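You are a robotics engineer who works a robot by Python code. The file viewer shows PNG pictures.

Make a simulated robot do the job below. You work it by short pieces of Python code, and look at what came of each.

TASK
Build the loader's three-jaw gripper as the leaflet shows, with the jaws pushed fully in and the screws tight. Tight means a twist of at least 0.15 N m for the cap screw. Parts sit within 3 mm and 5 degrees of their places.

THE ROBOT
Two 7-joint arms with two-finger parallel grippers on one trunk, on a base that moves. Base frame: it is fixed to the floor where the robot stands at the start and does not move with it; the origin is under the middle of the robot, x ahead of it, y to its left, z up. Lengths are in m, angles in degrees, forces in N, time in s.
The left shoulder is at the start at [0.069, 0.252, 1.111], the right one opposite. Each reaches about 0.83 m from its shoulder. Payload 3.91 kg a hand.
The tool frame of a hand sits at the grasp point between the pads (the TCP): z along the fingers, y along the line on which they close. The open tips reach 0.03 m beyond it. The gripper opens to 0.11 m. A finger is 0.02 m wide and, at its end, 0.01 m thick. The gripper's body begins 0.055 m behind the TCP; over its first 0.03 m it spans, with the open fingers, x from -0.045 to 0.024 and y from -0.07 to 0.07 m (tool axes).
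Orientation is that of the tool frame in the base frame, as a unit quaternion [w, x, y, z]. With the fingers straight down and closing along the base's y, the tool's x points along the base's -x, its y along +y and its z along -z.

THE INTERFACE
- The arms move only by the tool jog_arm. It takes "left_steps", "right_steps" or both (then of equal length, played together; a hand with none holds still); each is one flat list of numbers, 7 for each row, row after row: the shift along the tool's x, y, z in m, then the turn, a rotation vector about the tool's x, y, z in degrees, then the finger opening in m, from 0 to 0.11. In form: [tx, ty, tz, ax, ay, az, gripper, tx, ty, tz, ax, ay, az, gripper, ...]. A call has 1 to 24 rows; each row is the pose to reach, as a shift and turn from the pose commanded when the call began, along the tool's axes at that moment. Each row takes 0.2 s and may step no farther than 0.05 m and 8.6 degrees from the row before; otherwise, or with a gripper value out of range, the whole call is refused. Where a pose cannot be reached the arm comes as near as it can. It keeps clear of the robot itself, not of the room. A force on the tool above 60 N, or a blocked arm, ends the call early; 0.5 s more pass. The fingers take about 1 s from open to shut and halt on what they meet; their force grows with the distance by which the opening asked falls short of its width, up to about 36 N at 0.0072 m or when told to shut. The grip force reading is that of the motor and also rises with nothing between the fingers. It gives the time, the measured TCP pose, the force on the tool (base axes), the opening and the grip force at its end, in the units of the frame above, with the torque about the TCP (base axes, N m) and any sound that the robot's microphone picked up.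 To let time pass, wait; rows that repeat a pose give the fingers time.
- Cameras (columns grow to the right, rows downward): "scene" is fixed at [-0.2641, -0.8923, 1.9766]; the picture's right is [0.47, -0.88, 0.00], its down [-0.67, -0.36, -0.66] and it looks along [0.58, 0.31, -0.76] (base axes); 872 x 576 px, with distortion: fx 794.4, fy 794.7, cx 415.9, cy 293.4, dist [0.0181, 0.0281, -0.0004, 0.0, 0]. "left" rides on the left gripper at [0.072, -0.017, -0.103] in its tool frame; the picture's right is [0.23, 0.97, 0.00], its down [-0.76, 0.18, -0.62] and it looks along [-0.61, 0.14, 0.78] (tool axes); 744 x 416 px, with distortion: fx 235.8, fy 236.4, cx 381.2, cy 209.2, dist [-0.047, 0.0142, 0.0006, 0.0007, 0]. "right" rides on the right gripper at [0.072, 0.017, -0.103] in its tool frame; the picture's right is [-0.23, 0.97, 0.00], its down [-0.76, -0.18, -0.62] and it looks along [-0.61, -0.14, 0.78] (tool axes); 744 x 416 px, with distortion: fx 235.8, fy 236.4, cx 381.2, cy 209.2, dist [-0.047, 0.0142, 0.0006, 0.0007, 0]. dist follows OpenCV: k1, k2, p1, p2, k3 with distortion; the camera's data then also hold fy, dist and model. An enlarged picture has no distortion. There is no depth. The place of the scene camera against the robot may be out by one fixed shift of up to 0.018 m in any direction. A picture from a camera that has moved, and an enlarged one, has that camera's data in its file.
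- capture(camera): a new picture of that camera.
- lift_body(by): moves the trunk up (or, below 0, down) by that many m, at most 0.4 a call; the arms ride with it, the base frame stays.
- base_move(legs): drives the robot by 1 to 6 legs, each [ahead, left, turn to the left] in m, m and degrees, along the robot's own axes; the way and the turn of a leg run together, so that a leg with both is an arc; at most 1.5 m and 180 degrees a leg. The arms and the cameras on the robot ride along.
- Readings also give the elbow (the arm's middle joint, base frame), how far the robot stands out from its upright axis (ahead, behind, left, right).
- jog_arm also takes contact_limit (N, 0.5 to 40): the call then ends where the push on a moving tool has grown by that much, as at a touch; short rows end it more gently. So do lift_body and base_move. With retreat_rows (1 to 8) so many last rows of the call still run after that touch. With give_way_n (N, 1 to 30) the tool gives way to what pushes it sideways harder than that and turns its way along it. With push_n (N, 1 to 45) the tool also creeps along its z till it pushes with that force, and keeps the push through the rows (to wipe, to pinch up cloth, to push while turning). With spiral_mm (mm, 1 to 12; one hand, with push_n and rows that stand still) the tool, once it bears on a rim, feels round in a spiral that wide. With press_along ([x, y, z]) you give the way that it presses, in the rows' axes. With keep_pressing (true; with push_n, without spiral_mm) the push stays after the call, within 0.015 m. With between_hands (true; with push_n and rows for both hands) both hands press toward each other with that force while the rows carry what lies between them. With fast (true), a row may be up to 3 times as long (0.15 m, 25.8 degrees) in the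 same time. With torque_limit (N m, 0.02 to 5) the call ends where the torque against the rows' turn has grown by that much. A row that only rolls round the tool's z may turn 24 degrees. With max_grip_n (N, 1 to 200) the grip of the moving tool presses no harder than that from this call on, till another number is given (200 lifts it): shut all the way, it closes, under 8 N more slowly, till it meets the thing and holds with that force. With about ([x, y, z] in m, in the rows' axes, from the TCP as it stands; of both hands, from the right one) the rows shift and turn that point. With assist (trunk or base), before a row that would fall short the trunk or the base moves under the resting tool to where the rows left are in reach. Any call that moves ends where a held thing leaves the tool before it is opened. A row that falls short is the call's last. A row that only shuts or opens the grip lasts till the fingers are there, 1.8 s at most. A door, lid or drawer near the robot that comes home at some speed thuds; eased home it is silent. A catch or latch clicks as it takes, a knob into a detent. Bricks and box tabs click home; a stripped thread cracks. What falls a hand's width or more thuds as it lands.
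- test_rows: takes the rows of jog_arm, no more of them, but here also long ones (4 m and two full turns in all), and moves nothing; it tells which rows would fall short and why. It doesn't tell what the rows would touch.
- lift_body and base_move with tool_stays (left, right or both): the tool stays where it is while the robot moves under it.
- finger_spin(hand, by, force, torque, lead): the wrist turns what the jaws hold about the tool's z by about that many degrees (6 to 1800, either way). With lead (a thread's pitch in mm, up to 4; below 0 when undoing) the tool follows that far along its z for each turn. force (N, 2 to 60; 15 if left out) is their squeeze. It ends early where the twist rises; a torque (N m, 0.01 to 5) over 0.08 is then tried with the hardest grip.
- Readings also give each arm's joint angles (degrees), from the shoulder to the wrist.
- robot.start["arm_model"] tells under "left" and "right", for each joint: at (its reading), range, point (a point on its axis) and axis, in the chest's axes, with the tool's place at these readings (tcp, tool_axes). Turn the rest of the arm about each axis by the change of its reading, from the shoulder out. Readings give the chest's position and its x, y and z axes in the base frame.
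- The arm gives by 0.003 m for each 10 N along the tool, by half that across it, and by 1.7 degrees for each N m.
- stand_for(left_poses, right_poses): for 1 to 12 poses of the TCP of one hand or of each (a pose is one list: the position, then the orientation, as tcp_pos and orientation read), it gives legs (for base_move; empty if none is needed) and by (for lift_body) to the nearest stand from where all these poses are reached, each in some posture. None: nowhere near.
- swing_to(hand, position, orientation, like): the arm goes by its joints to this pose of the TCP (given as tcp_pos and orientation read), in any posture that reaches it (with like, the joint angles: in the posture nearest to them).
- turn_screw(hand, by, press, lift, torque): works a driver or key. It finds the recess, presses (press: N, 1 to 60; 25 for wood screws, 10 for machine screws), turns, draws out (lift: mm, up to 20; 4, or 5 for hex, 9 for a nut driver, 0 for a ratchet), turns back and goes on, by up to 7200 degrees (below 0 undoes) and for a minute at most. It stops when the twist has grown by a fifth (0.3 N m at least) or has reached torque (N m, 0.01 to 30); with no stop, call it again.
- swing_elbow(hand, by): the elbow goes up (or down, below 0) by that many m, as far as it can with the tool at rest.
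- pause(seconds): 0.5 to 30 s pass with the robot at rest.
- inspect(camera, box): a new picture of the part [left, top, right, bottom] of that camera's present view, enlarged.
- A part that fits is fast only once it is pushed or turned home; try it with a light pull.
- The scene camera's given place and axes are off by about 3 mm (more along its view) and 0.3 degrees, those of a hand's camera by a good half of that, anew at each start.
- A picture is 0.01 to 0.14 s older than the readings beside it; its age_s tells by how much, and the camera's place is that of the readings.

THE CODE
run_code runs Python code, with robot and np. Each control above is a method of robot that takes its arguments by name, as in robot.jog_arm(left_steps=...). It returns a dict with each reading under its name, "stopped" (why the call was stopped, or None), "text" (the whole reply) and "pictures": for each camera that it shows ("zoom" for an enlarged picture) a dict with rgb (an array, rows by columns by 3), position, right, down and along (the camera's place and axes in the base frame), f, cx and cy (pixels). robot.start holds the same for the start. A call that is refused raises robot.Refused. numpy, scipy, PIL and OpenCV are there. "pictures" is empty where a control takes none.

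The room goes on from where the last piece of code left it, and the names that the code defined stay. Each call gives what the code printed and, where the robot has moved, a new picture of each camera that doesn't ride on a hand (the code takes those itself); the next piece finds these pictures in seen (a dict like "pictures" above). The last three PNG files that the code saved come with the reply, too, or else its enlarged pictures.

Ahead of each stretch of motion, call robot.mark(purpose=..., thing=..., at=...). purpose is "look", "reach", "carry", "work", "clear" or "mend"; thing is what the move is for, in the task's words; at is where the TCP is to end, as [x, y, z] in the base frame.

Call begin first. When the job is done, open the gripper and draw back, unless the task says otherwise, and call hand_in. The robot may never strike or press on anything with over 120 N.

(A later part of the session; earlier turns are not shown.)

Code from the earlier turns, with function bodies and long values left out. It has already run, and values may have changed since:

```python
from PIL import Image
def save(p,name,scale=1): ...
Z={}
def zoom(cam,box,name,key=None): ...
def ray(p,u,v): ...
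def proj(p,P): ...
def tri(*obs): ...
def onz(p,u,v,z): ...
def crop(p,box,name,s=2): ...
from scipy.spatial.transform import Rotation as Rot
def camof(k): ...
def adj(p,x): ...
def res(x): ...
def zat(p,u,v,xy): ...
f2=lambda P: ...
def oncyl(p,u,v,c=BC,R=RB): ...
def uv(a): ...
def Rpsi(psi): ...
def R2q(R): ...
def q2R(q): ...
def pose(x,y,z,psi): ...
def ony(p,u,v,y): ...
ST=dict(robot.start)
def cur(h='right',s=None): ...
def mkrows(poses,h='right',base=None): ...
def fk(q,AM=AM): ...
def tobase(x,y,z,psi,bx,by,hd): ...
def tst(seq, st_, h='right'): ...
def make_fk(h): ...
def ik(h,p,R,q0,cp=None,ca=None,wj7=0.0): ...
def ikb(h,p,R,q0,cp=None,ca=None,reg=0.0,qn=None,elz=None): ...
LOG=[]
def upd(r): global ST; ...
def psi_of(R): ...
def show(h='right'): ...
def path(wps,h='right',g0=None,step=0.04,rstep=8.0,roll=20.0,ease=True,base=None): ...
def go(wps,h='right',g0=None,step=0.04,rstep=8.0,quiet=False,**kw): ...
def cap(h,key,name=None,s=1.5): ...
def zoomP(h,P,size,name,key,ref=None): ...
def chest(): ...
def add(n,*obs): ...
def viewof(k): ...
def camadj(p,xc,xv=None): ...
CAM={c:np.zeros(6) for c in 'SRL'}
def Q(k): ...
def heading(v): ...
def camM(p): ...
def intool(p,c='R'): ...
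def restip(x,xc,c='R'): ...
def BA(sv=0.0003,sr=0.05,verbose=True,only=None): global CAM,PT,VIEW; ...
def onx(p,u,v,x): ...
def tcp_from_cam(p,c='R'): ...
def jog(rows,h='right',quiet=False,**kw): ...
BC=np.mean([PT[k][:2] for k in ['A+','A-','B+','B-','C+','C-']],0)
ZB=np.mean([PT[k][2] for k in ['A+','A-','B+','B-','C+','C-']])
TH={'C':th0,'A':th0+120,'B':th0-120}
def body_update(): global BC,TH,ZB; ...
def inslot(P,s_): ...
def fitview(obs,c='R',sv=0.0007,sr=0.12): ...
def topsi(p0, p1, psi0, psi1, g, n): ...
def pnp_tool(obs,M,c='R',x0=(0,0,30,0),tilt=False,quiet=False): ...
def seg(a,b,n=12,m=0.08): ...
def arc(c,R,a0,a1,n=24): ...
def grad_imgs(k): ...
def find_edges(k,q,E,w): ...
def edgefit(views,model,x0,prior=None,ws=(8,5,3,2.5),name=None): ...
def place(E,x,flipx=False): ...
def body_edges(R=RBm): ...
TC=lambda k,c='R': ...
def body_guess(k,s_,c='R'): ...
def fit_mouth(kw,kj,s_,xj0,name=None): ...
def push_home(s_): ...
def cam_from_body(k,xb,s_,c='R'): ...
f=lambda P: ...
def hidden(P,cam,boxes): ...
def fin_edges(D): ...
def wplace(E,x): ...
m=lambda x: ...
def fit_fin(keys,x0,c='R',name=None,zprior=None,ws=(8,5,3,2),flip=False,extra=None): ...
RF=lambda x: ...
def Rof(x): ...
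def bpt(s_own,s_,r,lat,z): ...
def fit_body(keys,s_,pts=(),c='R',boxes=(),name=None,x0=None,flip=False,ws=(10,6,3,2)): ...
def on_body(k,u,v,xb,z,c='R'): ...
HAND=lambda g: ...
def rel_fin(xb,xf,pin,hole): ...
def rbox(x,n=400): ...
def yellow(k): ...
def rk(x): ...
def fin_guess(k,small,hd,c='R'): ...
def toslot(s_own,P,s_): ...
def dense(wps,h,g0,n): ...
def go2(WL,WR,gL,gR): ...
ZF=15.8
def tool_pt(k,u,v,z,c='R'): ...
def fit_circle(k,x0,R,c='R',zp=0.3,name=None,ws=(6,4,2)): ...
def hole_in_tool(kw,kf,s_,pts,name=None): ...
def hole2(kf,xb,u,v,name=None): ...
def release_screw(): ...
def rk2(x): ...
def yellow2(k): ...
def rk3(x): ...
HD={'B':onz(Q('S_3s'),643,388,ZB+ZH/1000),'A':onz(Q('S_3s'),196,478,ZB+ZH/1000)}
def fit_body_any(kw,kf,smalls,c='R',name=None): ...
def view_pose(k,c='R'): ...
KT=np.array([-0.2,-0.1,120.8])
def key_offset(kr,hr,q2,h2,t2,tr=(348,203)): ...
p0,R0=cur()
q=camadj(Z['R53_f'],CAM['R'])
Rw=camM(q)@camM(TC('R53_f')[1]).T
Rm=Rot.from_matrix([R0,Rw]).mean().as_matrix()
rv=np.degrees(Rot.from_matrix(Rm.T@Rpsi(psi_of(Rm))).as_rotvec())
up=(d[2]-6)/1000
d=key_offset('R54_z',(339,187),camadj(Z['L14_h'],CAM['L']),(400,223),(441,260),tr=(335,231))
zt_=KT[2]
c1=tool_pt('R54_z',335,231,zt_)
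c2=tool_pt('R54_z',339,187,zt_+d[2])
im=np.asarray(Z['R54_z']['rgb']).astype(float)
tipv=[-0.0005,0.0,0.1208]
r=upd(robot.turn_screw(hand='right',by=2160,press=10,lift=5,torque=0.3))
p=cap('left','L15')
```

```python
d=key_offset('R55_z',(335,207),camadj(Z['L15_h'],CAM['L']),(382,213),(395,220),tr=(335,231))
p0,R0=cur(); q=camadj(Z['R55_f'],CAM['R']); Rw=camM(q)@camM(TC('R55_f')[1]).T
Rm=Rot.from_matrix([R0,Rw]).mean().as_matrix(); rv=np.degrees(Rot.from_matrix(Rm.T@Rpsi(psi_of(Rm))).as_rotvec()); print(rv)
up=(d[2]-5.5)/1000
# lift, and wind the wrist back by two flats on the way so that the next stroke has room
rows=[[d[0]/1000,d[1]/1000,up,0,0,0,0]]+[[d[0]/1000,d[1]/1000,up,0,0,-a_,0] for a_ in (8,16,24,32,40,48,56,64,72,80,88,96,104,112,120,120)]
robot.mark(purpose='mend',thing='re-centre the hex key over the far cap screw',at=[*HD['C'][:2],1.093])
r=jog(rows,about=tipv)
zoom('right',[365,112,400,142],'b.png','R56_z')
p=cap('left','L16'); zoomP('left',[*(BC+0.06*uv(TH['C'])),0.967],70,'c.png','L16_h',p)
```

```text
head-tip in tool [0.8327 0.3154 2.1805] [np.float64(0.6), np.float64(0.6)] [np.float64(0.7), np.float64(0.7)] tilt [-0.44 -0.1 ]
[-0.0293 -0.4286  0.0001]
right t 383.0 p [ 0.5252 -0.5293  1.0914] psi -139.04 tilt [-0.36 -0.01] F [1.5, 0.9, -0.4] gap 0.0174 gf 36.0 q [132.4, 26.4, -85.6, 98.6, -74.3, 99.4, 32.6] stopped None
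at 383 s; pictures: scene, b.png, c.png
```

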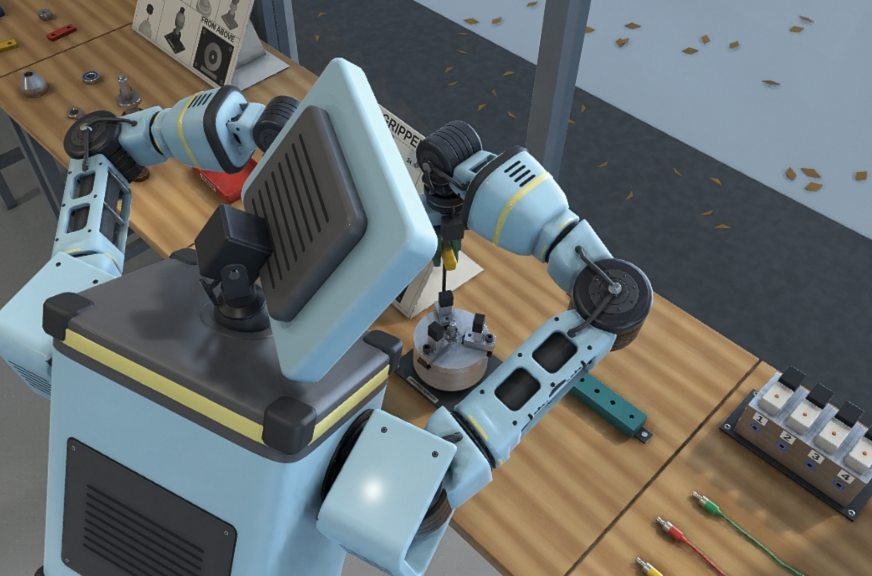

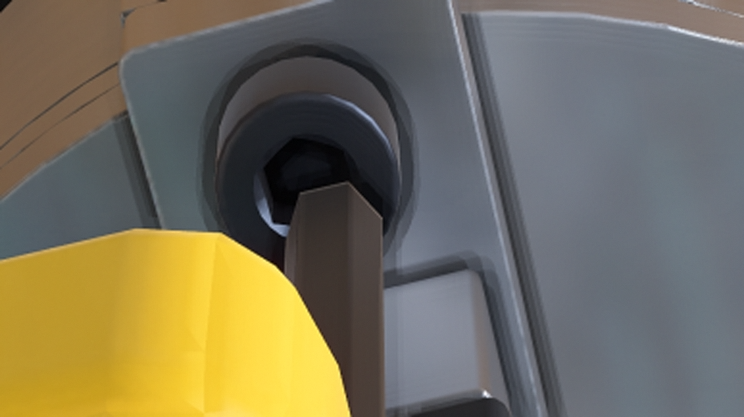

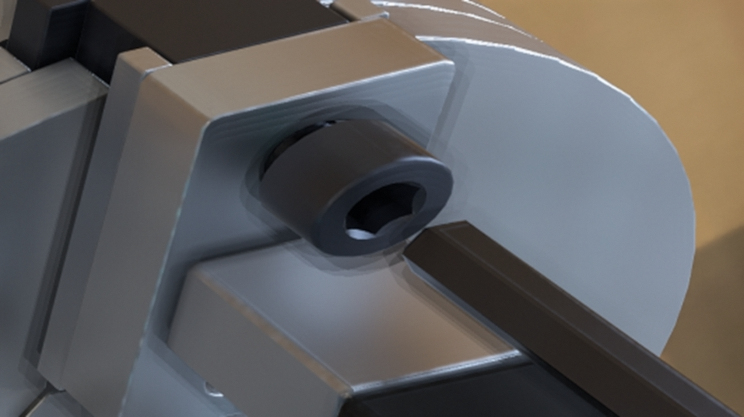

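```python
d=key_offset('R56_z',(308,177),camadj(Z['L16_h'],CAM['L']),(386,210),(436,245),tr=(335,231))
def hexang(k,cen,vs,z):
    c2=tool_pt(k,*cen,z); a=[heading(tool_pt(k,u,v,z)-c2) for u,v in vs]; m=np.degrees(np.angle(np.mean(np.exp(6j*np.radians(a)))))/6
    dd=(m-29.5+30)%60-30; print('socket',np.round(np.array(a)%60,1),'turn by',dd); return dd
da=hexang('R56_z',(308,177),[(295,137),(346,152),(262,170),(274,222)],KT[2]+d[2])
robot.mark(purpose='work',thing='tighten the far cap screw',at=[*HD['C'][:2],1.08])
n=max(1,int(np.ceil(abs(da)/8)))
jog([[d[0]/1000,d[1]/1000,0,0,0,da*min(1,i/n),0] for i in range(1,n+2)],about=tipv,quiet=True)
r=upd(robot.turn_screw(hand='right',by=1440,press=10,lift=6,torque=0.3)); show(); print(r['text'][r['text'].find('chest axes'):])
zoom('right',[365,112,400,142],'b.png','R57_z')
p=cap('left','L17'); zoomP('left',[*(BC+0.06*uv(TH['C'])),0.967],70,'c.png','L17_h',p)
```

```text
head-tip in tool [ 2.0591 -1.5818  4.8602] [np.float64(0.8), np.float64(0.8)] [np.float64(0.5), np.float64(0.5)] tilt [-0.44 -0.14]
socket [55.4 10.1 51.7 50.6] turn by 26.368450074800435
right t 433.4 p [ 0.5246 -0.5274  1.089 ] psi 117.58 tilt [-0.65 -0.41] F [-0.3, -0.7, -0.4] gap 0.0174 gf 36.2 q [133.3, 26.4, -87.8, 99.5, -74.1, 97.5, 136.1] stopped None
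chest axes: [[0.896, -0.007, -0.444], [0.0078, 1.0, 0.0], [0.4439, -0.0035, 0.896]]
turned: 111.0
at 433 s; pictures: scene, b.png, c.png
```

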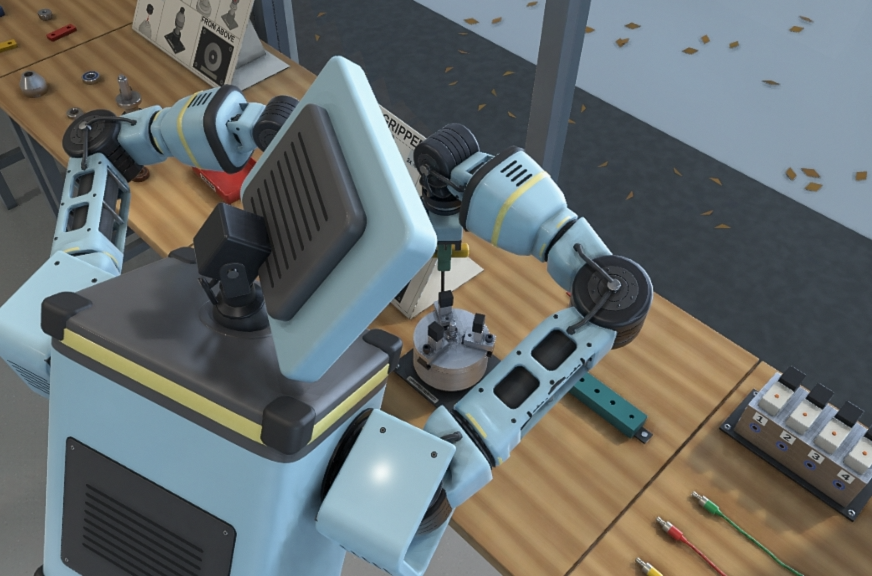

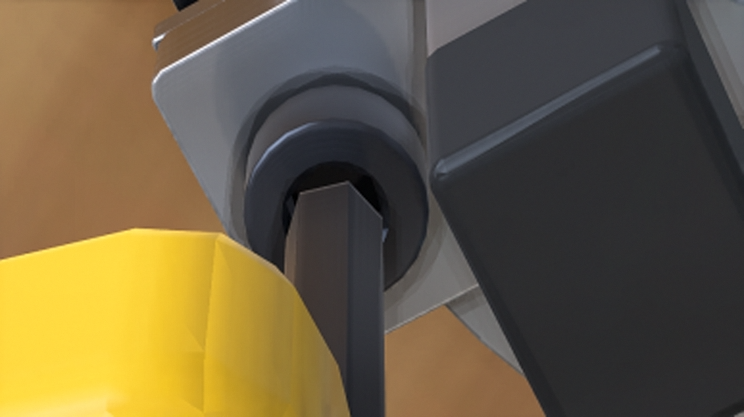

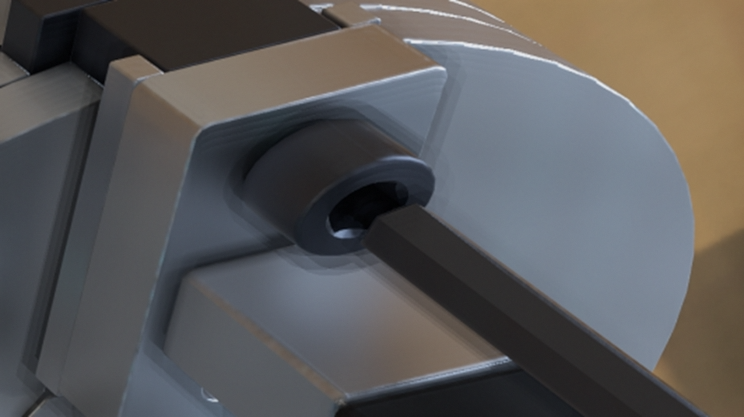

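```python
def roll(total,step=22,z=0.0,hold=2,**kw):
    n=int(np.ceil(abs(total)/step)); rows=[[0,0,z,0,0,total*i/n,0] for i in range(1,n+1)]
    return jog(rows+[rows[-1]]*hold,**kw)
def look_key(n,s_):
    zoom('right',[365,112,400,142],'b.png','R%d_z'%n)
    if s_=='A': zoom('scene',[400,320,460,360],'c.png','S_%d'%n)
    else:
        p=cap('left','L%d'%n); zoomP('left',[*(BC+0.06*uv(TH['C'])),0.967],70,'c.png','L%d_h'%n,p)
print(ST['text'][ST['text'].find('right joints allow'):][:80])
roll(-242)
look_key(58,'C')
```

```text
0
right t 436.1 p [ 0.5252 -0.5279  1.0883] psi -0.34 tilt [-0.69 -0.23] F [-0.9, 0.5, -0.3] gap 0.0174 gf 36.1 q [119.6, 24.1, -70.5, 99.2, -83.7, 110.5, -103.6] stopped None
at 436 s; pictures: scene, b.png, c.png
```

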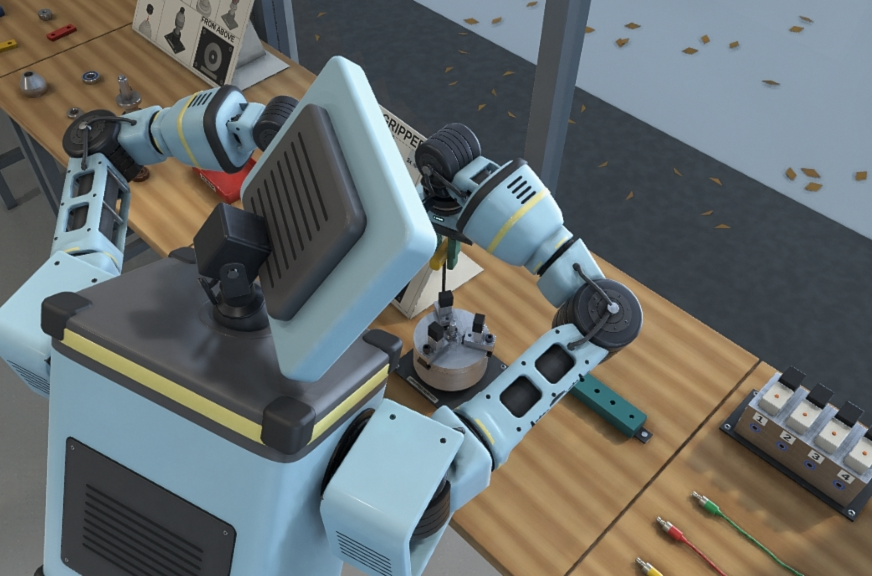

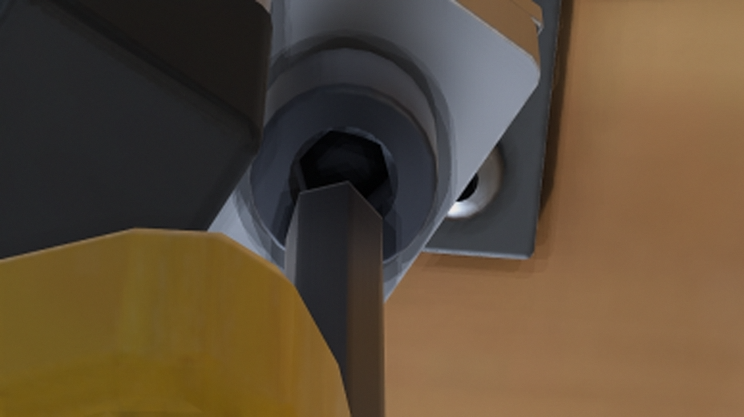

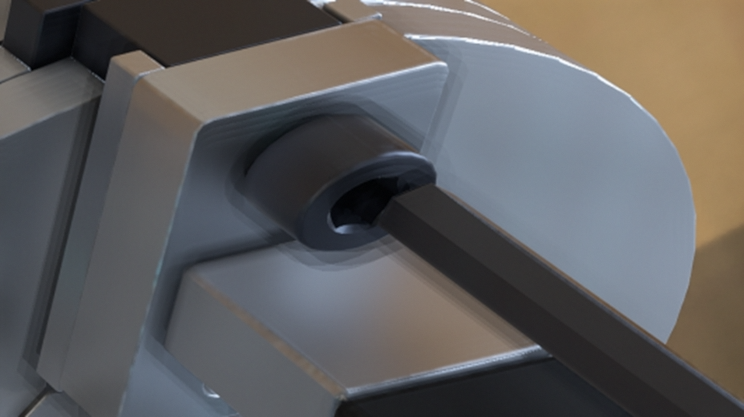

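```python
def headC(k,hd,c1,c2):
    q=camadj(Z[k],CAM['L']); a=onz(q,*c1,ZB+ZF/1000); b_=onz(q,*c2,ZB+ZF/1000); m=(a+b_)[:2]/2-0.0086*uv(TH['C']); P=zat(q,*hd,m)
    print(k,'head top over the finger %.2f'%((P[2]-ZB)*1000-ZF),'miss',np.round((P[:2]-m)*1000,2),'width %.1f'%(np.linalg.norm(a-b_)*1000))
headC('L14_h',(400,223),(203,125),(448,61)); headC('L16_h',(386,210),(207,125),(453,61)); headC('L58_h',(367,201),(198,128),(447,63))
d=key_offset('R58_z',(343,175),camadj(Z['L58_h'],CAM['L']),(367,201),(409,205),tr=(335,231))
da=hexang('R58_z',(344,171),[(333,130),(381,143),(300,160),(388,187)],KT[2]+d[2])
```

```text
L14_h head top over the finger 13.12 miss [ 0.11 -0.01] width 23.2
L16_h head top over the finger 10.65 miss [ 0.07 -0.01] width 23.3
L58_h head top over the finger 8.78 miss [ 0.31 -0.03] width 23.6
head-tip in tool [2.2473 1.0289 2.8157] [np.float64(1.4), np.float64(1.4)] [np.float64(0.9), np.float64(0.9)] tilt [-0.57 -0.24]
socket [58.   6.2 57.   2.9] turn by -28.496830342423724
at 436 s; pictures: none, as the robot has not moved
```

```python
def level_rv(k):
    p0,R0=cur(); q=camadj(Z[k],CAM['R']); Rw=camM(q)@camM(TC(k)[1]).T
    Rm=Rot.from_matrix([R0,Rw]).mean().as_matrix(); return Rot.from_matrix(Rm.T@Rpsi(psi_of(Rm)))
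def align_key(k,d,da,gap=1.5):
    L=level_rv(k); n=max(1,int(np.ceil(abs(da)/8))); rows=[]
    for i in range(1,n+3):
        f_=min(1,i/n); rv=np.degrees((Rot.from_rotvec(L.as_rotvec()*f_)*Rot.from_euler('z',da*f_,degrees=True)).as_rotvec())
        rows.append([d[0]/1000*f_,d[1]/1000*f_,(d[2]-gap)/1000*f_,*rv,0])
    return jog(rows,about=tipv)
align_key('R58_z',d,da)
look_key(59,'C')
z0=cur()[0][2]
r=jog([[0,0,0,0,0,0,0]]*3,push_n=8,spiral_mm=2); print('sank',z0-cur()[0][2]); print(r['text'][:300]); print({k:v for k,v in r.items() if k not in ('text','pictures') and not k.startswith(('left','right','chest'))})
p=cap('left','L60'); zoomP('left',[*(BC+0.06*uv(TH['C'])),0.967],70,'a.png','L60_h',p)
```

```text
right t 437.4 p [ 0.5234 -0.5293  1.0872] psi 28.24 tilt [-0.22 -0.06] F [-0.7, 0.5, -1.5] gap 0.0174 gf 35.7 q [123.6, 25.6, -75.8, 99.8, -80.4, 106.1, -132.4] stopped None
right t 454.4 p [ 0.5249 -0.529   1.0843] psi 28.02 tilt [0.14 0.39] F [-1.9, 1.2, 8.4] gap 0.0174 gf 35.7 q [121.9, 25.5, -74.2, 99.4, -81.3, 107.0, -132.5] stopped None
sank 0.0028999999999999027
t: 454.4
left_tcp_pos: [0.4871, -0.2698, 1.0686]
left_orientation: [0.0, 0.996, 0.088, 0.001]
left_wrist_force: [-0.6, 0.2, 0.0]
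left_mean force: [-0.04, 0.03, -0.01]
left_wrist_torque: [0.03, -0.01, 0.0]
left_finger_gap: 0.0602
left_finger_force: 0.1
left_joint angles: [122.7, 40.8, -76.5, 114.5, 1
{'stopped': None, 't': 454.4, 'the right tool went since the first touch': [0.0013, -0.001, -0.0003], 'trunk travel left (down, up)': [-0.405, 0.11], 'robot x, y, heading': [0.0555, -0.4334, -0.5], 'stands out': [0.528, 0.29, 0.517, 0.438]}
at 454 s; pictures: scene, b.png, c.png, a.png
```

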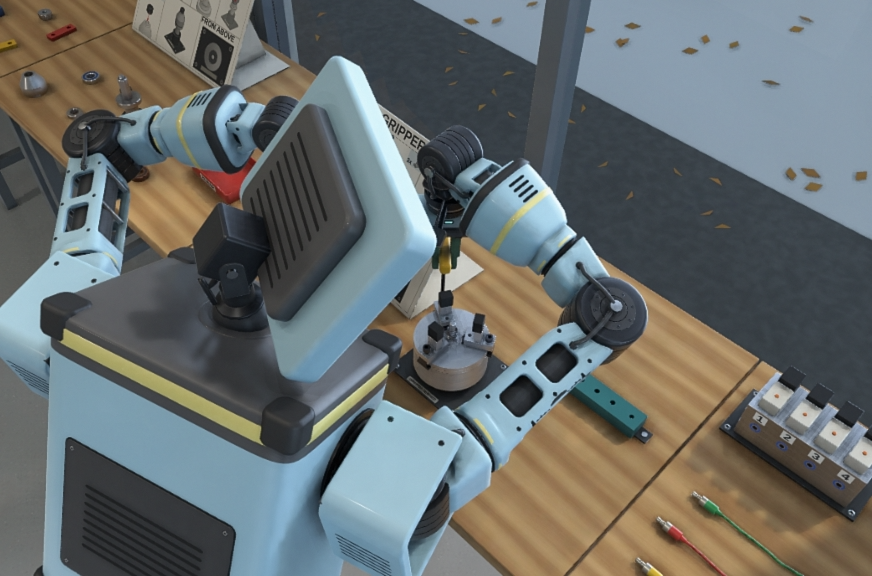

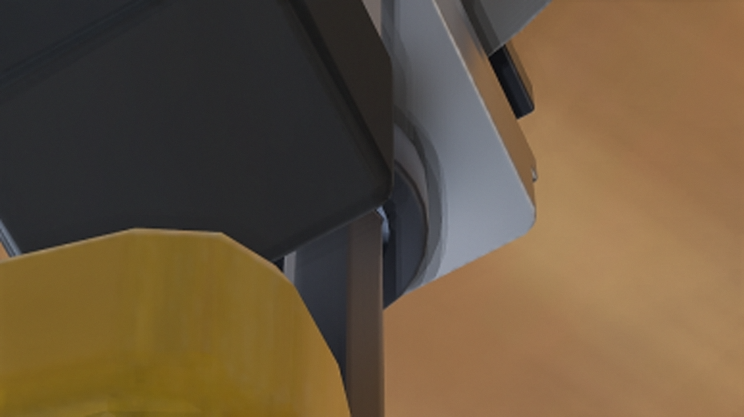

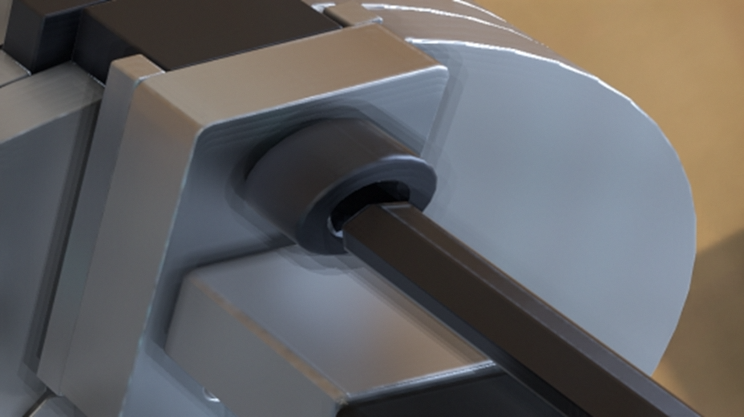

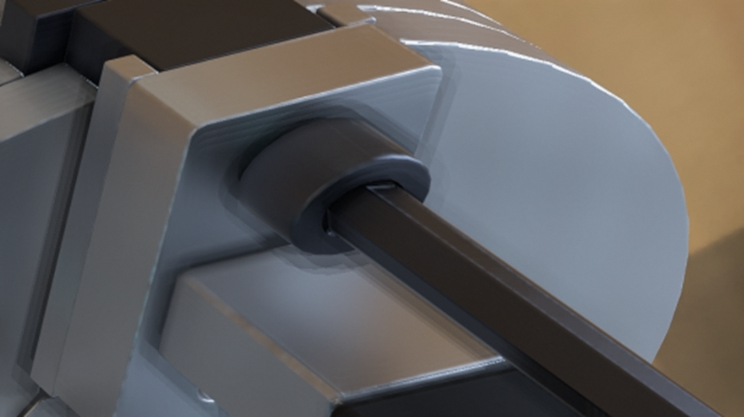

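```python
z0=cur()[0][2]
r=jog([[0,0,0,0,0,4*i,0] for i in range(1,17)],push_n=8,torque_limit=0.25); print('sank',z0-cur()[0][2],ST['right_wrist_torque'])
p=cap('left','L61'); zoomP('left',[*(BC+0.06*uv(TH['C'])),0.967],70,'a.png','L61_h',p)
zoom('right',[365,112,400,142],'b.png','R61_z')
```

```text
right t 458.1 p [ 0.5248 -0.5285  1.0841] psi -35.75 tilt [0.4  0.11] F [-1.7, 2.0, 8.0] gap 0.0174 gf 36.3 q [123.4, 26.0, -76.1, 99.6, -80.3, 105.2, -68.9] stopped None
sank 0.00019999999999997797 [0.23, 0.15, 0.0]
at 458 s; pictures: scene, a.png, b.png
```

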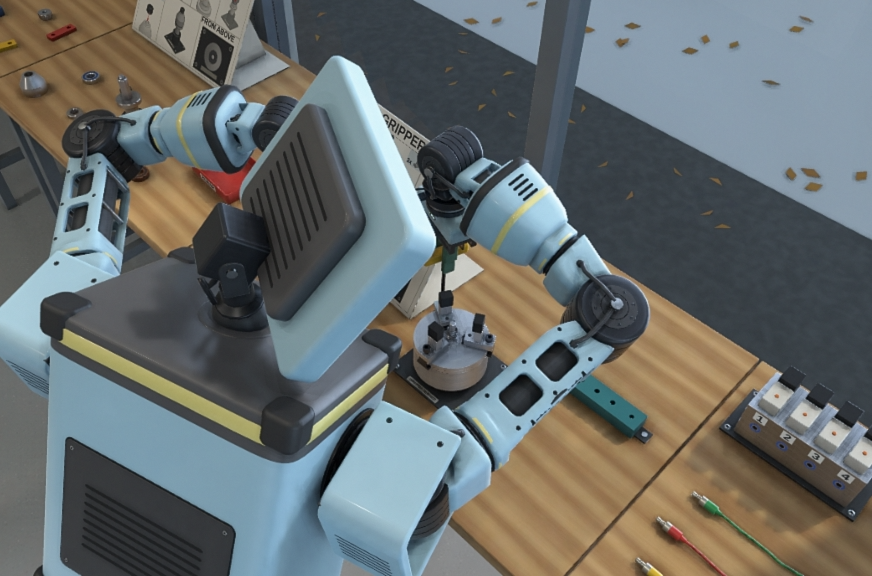

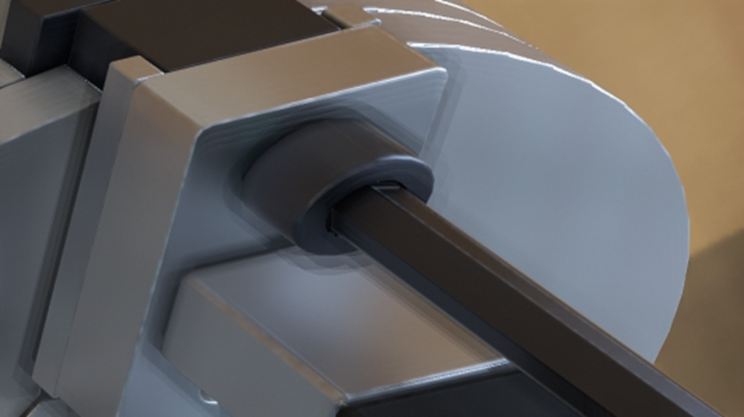

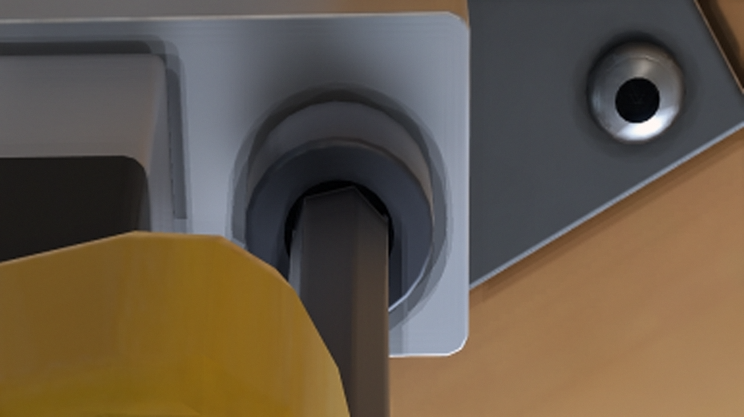

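```python
headC('L59_h',(368,205),(198,132),(447,67)); headC('L60_h',(362,204),(192,131),(441,68)); headC('L61_h',(364,205),(198,132),(446,69))
def enh(k,box,name,s=4,g=0.45):
    im=np.asarray(Z[k]['rgb']).astype(float); im=Image.fromarray((255*(im/255)**g).astype(np.uint8)).crop(box); im.resize((im.width*s,im.height*s),Image.BICUBIC).save(name)
enh('L60_h',(280,130,460,270),'a.png',5); enh('L61_h',(280,130,460,270),'b.png',5); enh('R61_z',(230,110,450,320),'c.png')
```

```text
L59_h head top over the finger 8.85 miss [ 0.36 -0.04] width 23.6
L60_h head top over the finger 8.72 miss [ 0.41 -0.05] width 23.7
L61_h head top over the finger 8.48 miss [ 0.23 -0.03] width 23.6
at 458 s; pictures: a.png, b.png, c.png
```

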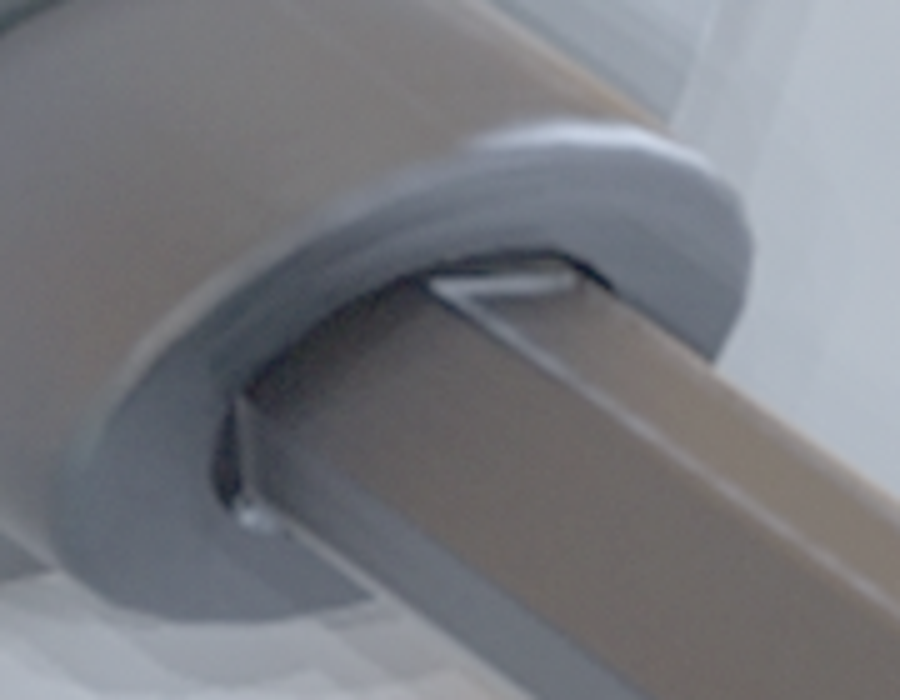

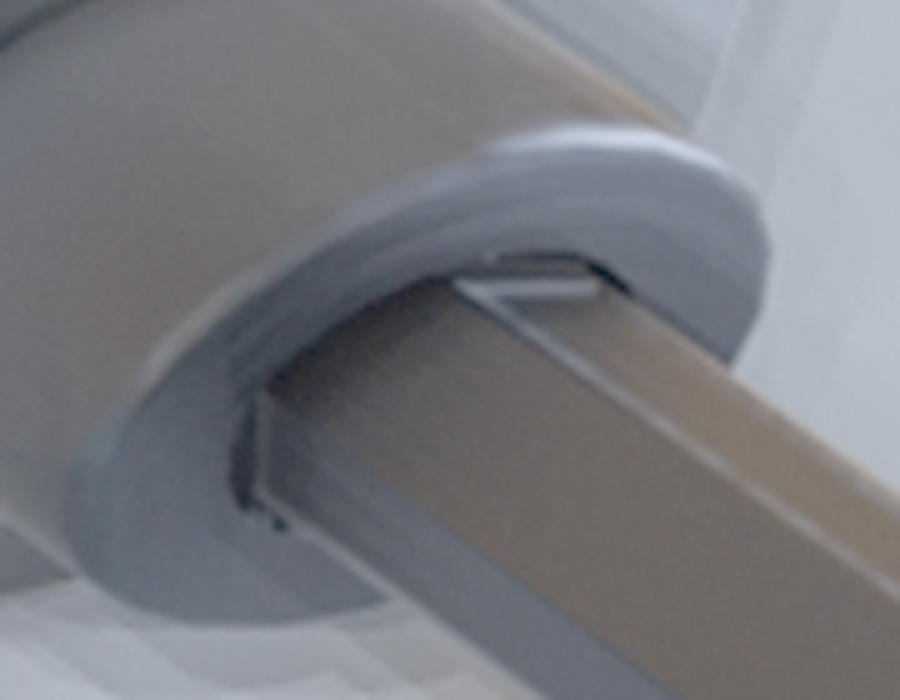

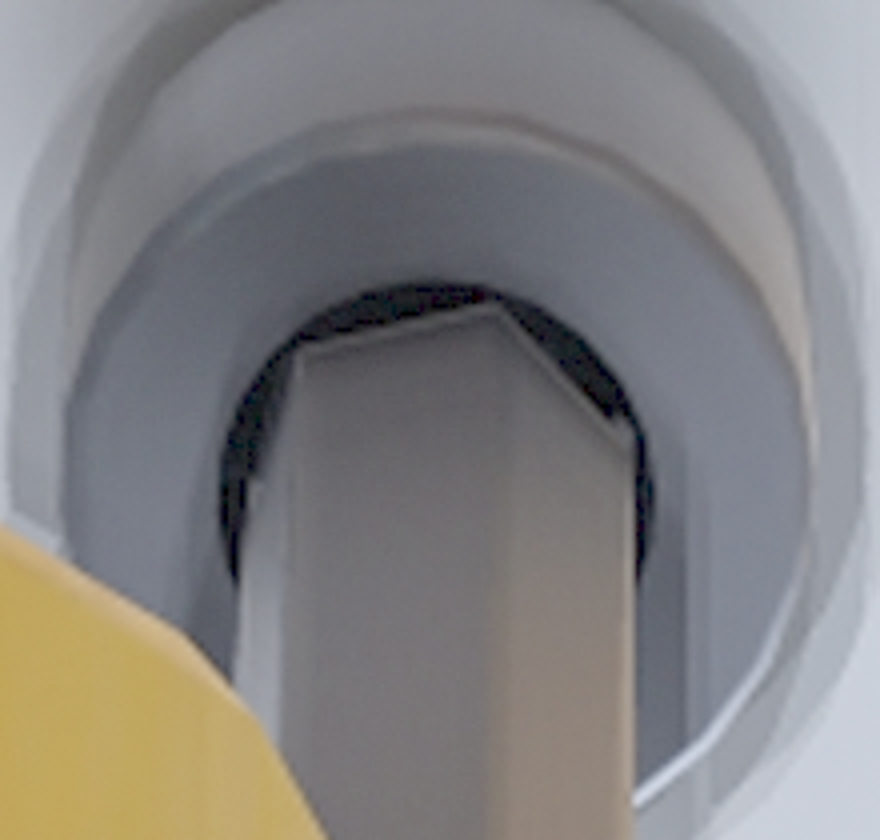

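```python
r=jog([[0.001,0.0002,-0.002,0,0,0,0],[0.0019,0.0004,-0.004,0,0,0,0],[0.0019,0.0004,-0.004,0,0,0,0],[0.0019,0.0004,-0.004,0,0,0,0]])
zoom('right',[365,112,400,142],'b.png','R62_z'); enh('R62_z',(230,90,450,300),'b.png')
p=cap('left','L62'); zoomP('left',[*(BC+0.06*uv(TH['C'])),0.967],70,'a.png','L62_h',p); enh('L62_h',(280,130,480,290),'a.png',4)
```

```text
right t 459.0 p [ 0.5232 -0.5293  1.084 ] psi -35.86 tilt [ 0.04 -0.25] F [0.9, 0.7, 0.4] gap 0.0174 gf 35.4 q [123.6, 25.9, -76.2, 100.1, -80.4, 105.3, -68.3] stopped None
at 459 s; pictures: scene, b.png, a.png
```

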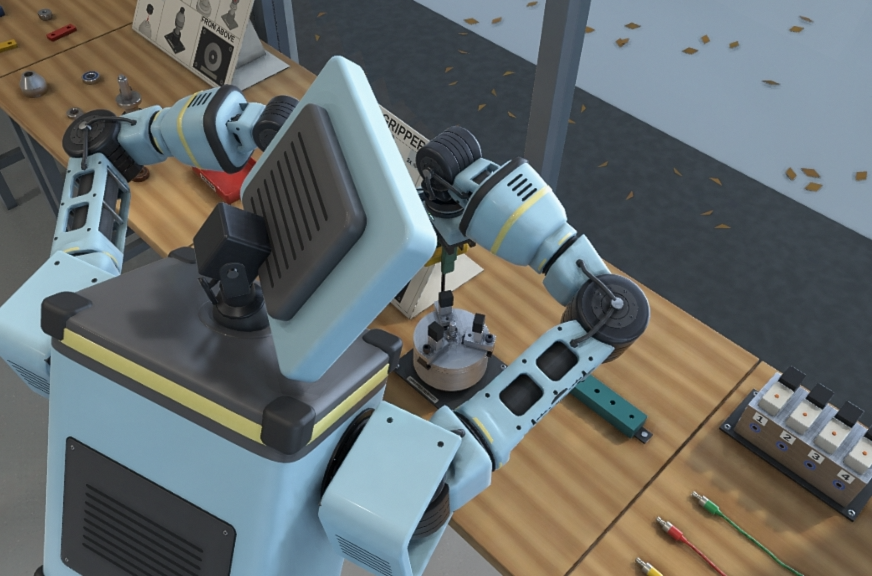

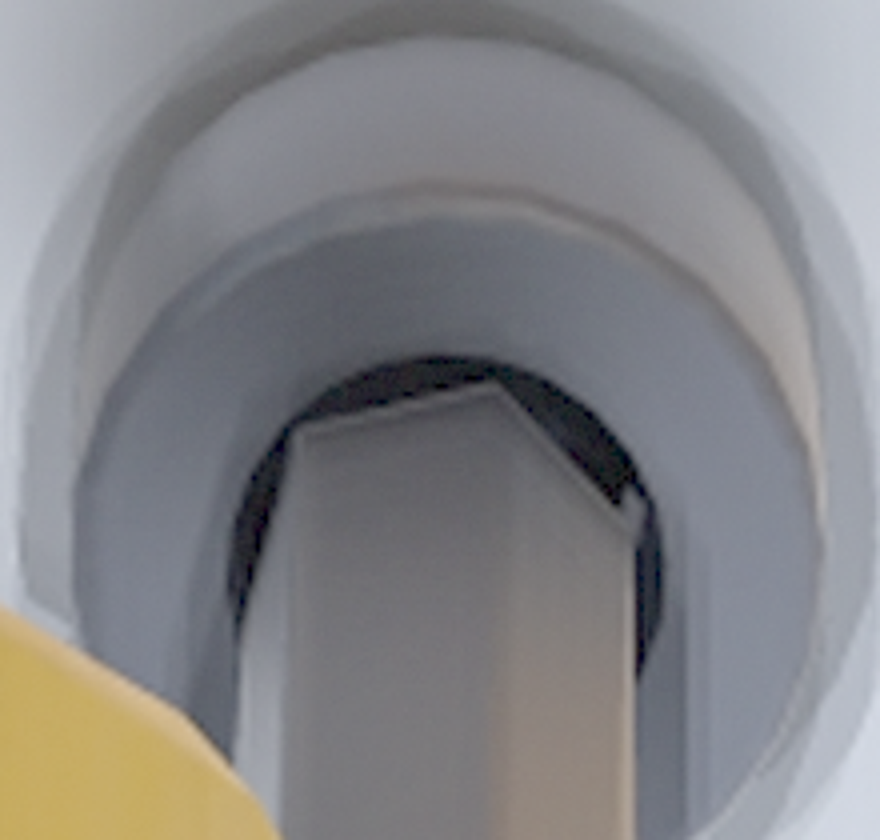

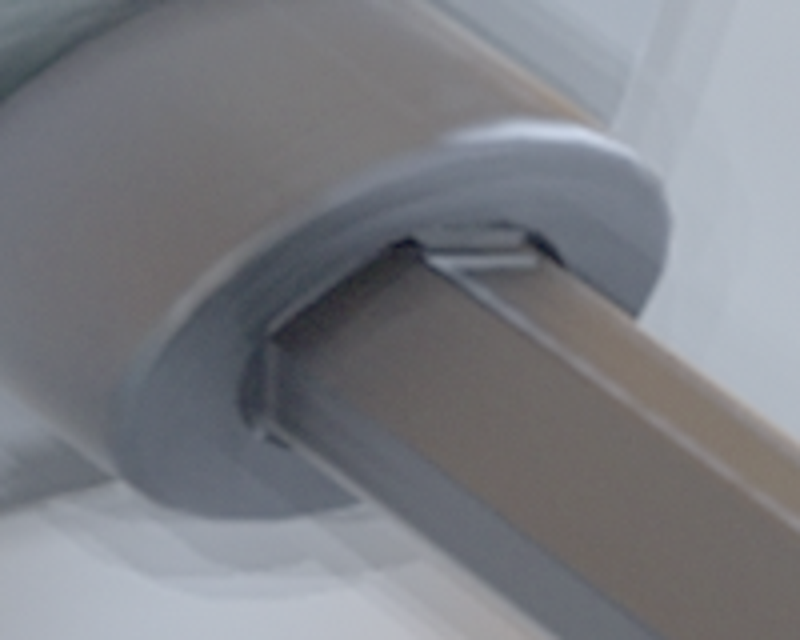

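```python
f4=lambda u,v,o,s=4:(o[0]+(u+.5)/s-.5,o[1]+(v+.5)/s-.5)
oR=(230,90); oL=(280,130)
hl=np.array(f4(390,320,oL)); dl=np.mean([(20,24),(20,30),(4,10)],0)/4
d=key_offset('R62_z',f4(446,552,oR),camadj(Z['L62_h'],CAM['L']),hl,hl+dl,tr=f4(433,580,oR))
z0=cur()[0][2]
r=jog([[d[0]/1000,d[1]/1000,-0.0005,0,0,0,0]]*2+[[d[0]/1000,d[1]/1000,z,0,0,0,0] for z in (0.001,0.002,0.003,0.004,0.005,0.006,0.007)],contact_limit=5); print('sank',z0-cur()[0][2])
zoom('right',[365,112,400,142],'b.png','R63_z'); enh('R63_z',(230,90,450,300),'b.png')
p=cap('left','L63'); zoomP('left',[*(BC+0.06*uv(TH['C'])),0.967],70,'a.png','L63_h',p); enh('L63_h',(280,130,480,290),'a.png',4)
```

```text
head-tip in tool [0.0864 0.3093 0.5943] [np.float64(1.8), np.float64(1.8)] [np.float64(1.7), np.float64(1.7)] tilt [ 0.07 -0.14]
right t 460.9 p [ 0.5236 -0.5288  1.0838] psi -36.11 tilt [-0.11  0.04] F [-0.7, -0.4, 0.2] gap 0.0174 gf 35.9 q [123.5, 25.7, -76.3, 99.8, -80.4, 105.5, -68.3] stopped stopped in row 7 (right hand): the force on the tool changed by as much as was asked; the commanded pose now lies on the row's line, as far along as the tool got
sank 0.00019999999999997797
at 461 s; pictures: scene, b.png, a.png
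```

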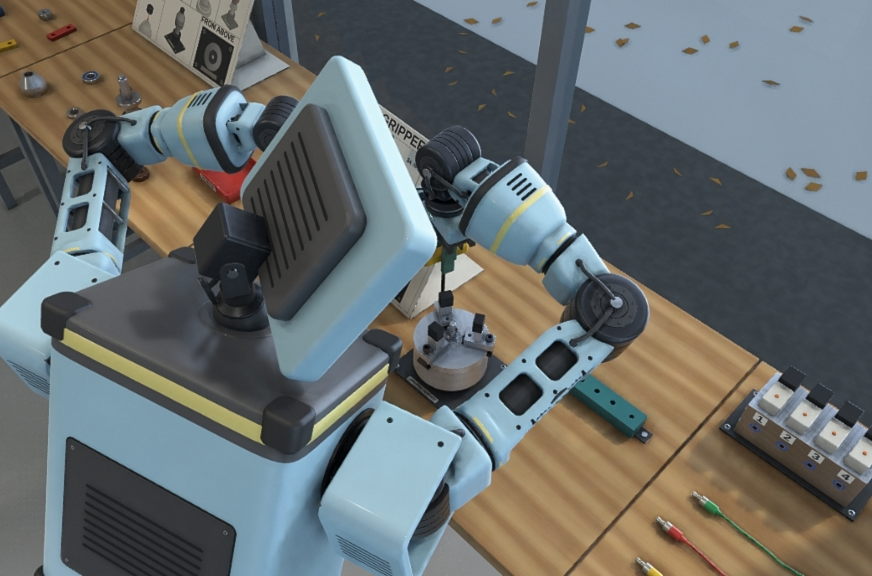

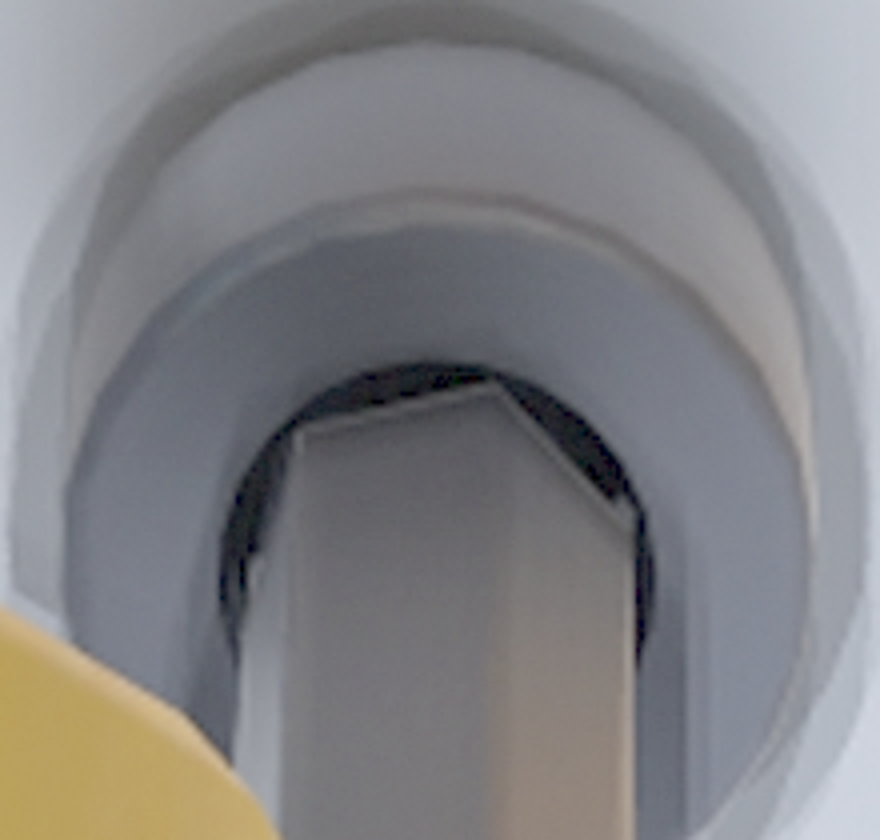

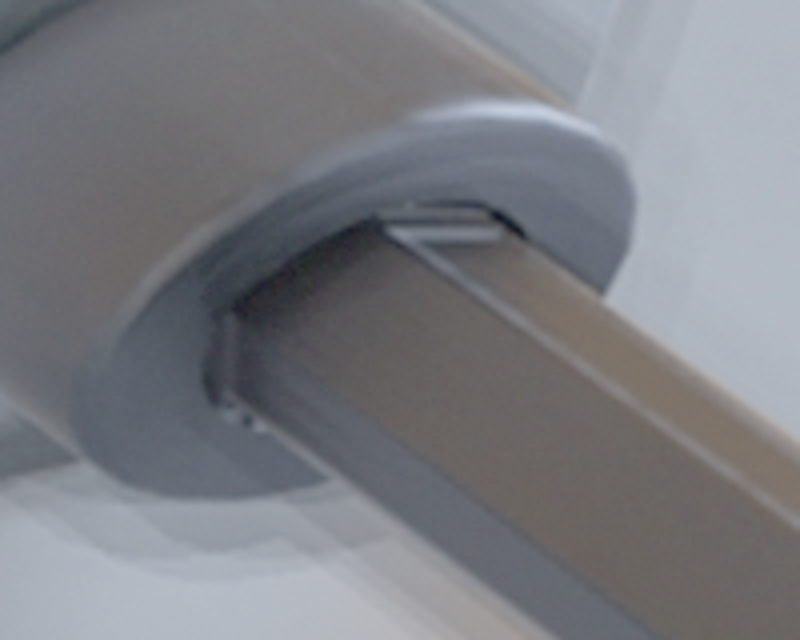

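```python
import inspect as _i
show('right')
zoom('right',[335,85,435,175],'a.png','R66_z')
zoom('scene',[400,280,520,360],'b.png','S66_z')
```

```text
right t 460.9 p [ 0.5236 -0.5288  1.0838] psi -36.11 tilt [-0.11  0.04] F [-0.7, -0.4, 0.2] gap 0.0174 gf 35.9 q [123.5, 25.7, -76.3, 99.8, -80.4, 105.5, -68.3] stopped stopped in row 7 (right hand): the force on the tool changed by as much as was asked; the commanded pose now lies on the row's line, as far along as the tool got
at 461 s; pictures: a.png, b.png
```

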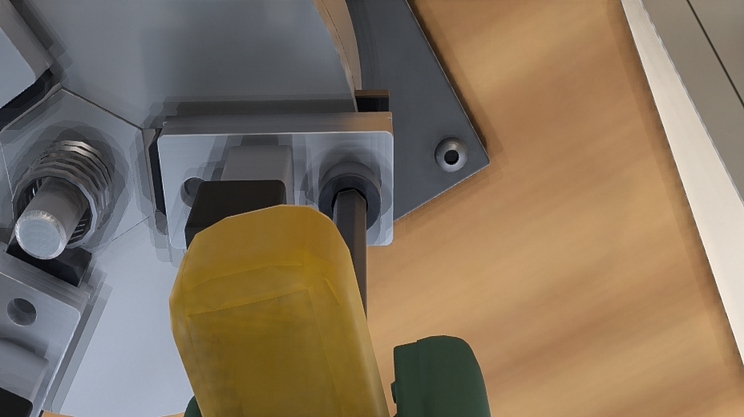

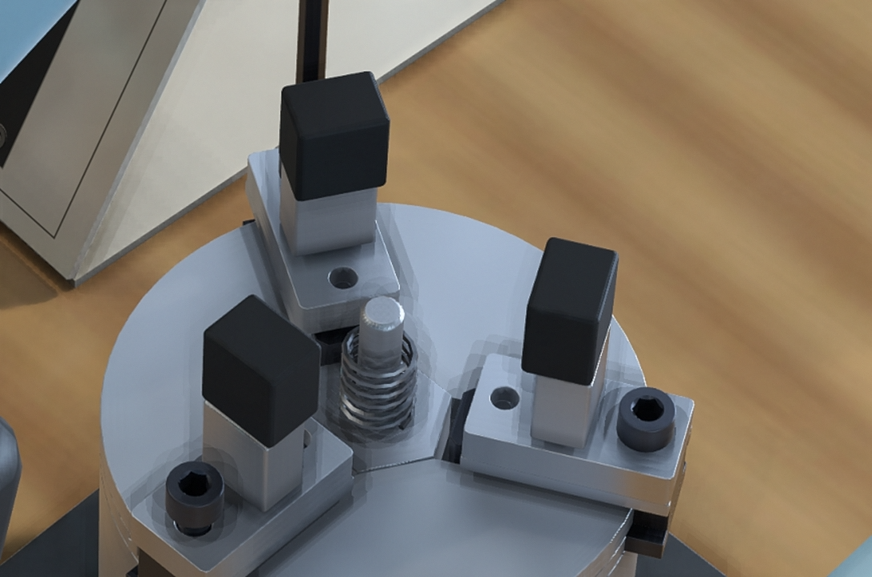

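```python
look_key(66,'C')
print(KT,tipv)
for r in LOG[-6:]:
    print(r['t'],r.get('right_tcp_pos'),r.get('right_wrist_force'),r.get('right_wrist_torque'),r.get('stopped'))
print(LOG[-1]['text'])
```

```text
[ -0.2  -0.1 120.8] [-0.0005, 0.0, 0.1208]
436.1 [0.5252, -0.5279, 1.0883] [-0.9, 0.5, -0.3] [-0.04, -0.05, -0.03] None
437.4 [0.5234, -0.5293, 1.0872] [-0.7, 0.5, -1.5] [-0.02, -0.04, 0.0] None
454.4 [0.5249, -0.529, 1.0843] [-1.9, 1.2, 8.4] [0.12, 0.25, 0.01] None
458.1 [0.5248, -0.5285, 1.0841] [-1.7, 2.0, 8.0] [0.23, 0.15, 0.0] None
459.0 [0.5232, -0.5293, 1.084] [0.9, 0.7, 0.4] [0.14, -0.09, -0.02] None
460.9 [0.5236, -0.5288, 1.0838] [-0.7, -0.4, 0.2] [0.03, -0.01, 0.01] stopped in row 7 (right hand): the force on the tool changed by as much as was asked; the commanded pose now lies on the row's line, as far along as the tool got
t: 460.9
left_tcp_pos: [0.487, -0.2706, 1.0685]
left_orientation: [0.0, 0.996, 0.088, 0.0]
left_wrist_force: [0.8, -0.5, -0.6]
left_wrist_torque: [-0.02, -0.03, 0.01]
left_finger_gap: 0.0602
left_finger_force: 0.1
left_joint angles: [122.7, 40.8, -76.4, 114.5, 102.0, -103.9, -93.7]
left_elbow: [0.3883, 0.011, 1.1795]
right_tcp_pos: [0.5236, -0.5288, 1.0838]
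right_orientation: [0.0, 0.31, 0.951, -0.001]
right_wrist_force: [-0.7, -0.4, 0.2]
right_wrist_torque: [0.03, -0.01, 0.01]
right_finger_gap: 0.0174
right_finger_force: 35.9
right_joint angles: [123.5, 25.7, -76.3, 99.8, -80.4, 105.5, -68.3]
right_elbow: [0.4221, -0.8073, 1.1881]
right joints allow a turn about the tool's z of: [260.0, -100.0]
trunk travel left (down, up): [-0.405, 0.11]
robot x, y, heading: [0.0555, -0.4334, -0.5]
stands out: [0.529, 0.289, 0.517, 0.438]
chest position: [0.0977, -0.4344, 1.151]
chest axes: [[0.8961, -0.007, -0.4437], [0.0078, 1.0, 0.0], [0.4437, -0.0035, 0.8962]]
stopped in row 7 (right hand): the force on the tool changed by as much as was asked; the commanded pose now lies on the row's line, as far along as the tool got
at 461 s; pictures: b.png, c.png
```

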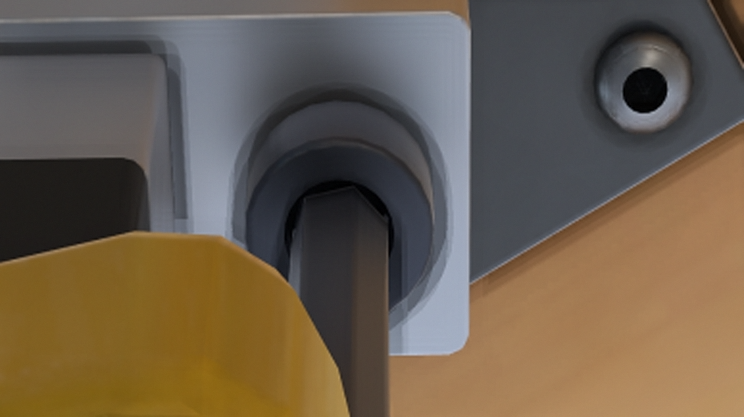

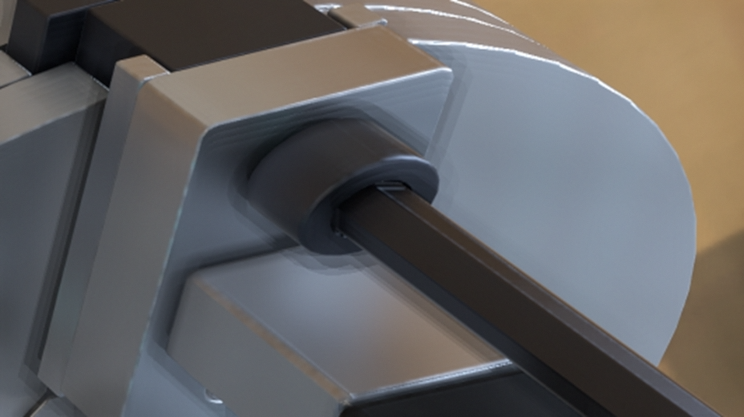

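```python
p,R=cur('right')
robot.mark(purpose='work',thing='cap screw C',at=[float(p[0]),float(p[1]),float(p[2]-0.004)])
rows=[[0,0,0,0,0,10.0*i,0] for i in range(1,23)]
r=jog(rows,push_n=8,torque_limit=0.25,about=tipv)
print(r['text'])
look_key(67,'C')
```

```text
right t 465.7 p [ 0.5244 -0.5294  1.0825] psi 103.97 tilt [-0.28 -0.36] F [1.5, -1.8, 5.5] gap 0.0174 gf 36.6 q [131.8, 26.9, -86.9, 99.9, -75.1, 97.6, 149.9] stopped None
t: 465.7
left_tcp_pos: [0.487, -0.2707, 1.0685]
left_orientation: [0.0, 0.996, 0.088, 0.0]
left_wrist_force: [0.2, -0.8, -0.9]
left_wrist_torque: [-0.01, -0.01, 0.03]
left_finger_gap: 0.0602
left_finger_force: 0.0
left_joint angles: [122.7, 40.8, -76.5, 114.5, 102.0, -103.9, -93.7]
left_elbow: [0.3883, 0.011, 1.1795]
right_tcp_pos: [0.5244, -0.5294, 1.0825]
right_orientation: [0.0, 0.788, -0.616, 0.004]
right_wrist_force: [1.5, -1.8, 5.5]
right_wrist_torque: [-0.14, -0.12, -0.05]
right_finger_gap: 0.0174
right_finger_force: 36.6
right_joint angles: [131.8, 26.9, -86.9, 99.9, -75.1, 97.6, 149.9]
right_elbow: [0.412, -0.8138, 1.2266]
right joints allow a turn about the tool's z of: [20.0, -320.0]
trunk travel left (down, up): [-0.405, 0.11]
robot x, y, heading: [0.0555, -0.4334, -0.5]
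stands out: [0.532, 0.289, 0.517, 0.438]
chest position: [0.0976, -0.4345, 1.151]
chest axes: [[0.8962, -0.007, -0.4436], [0.0078, 1.0, 0.0001], [0.4436, -0.0036, 0.8962]]
at 466 s; pictures: scene, b.png, c.png
```

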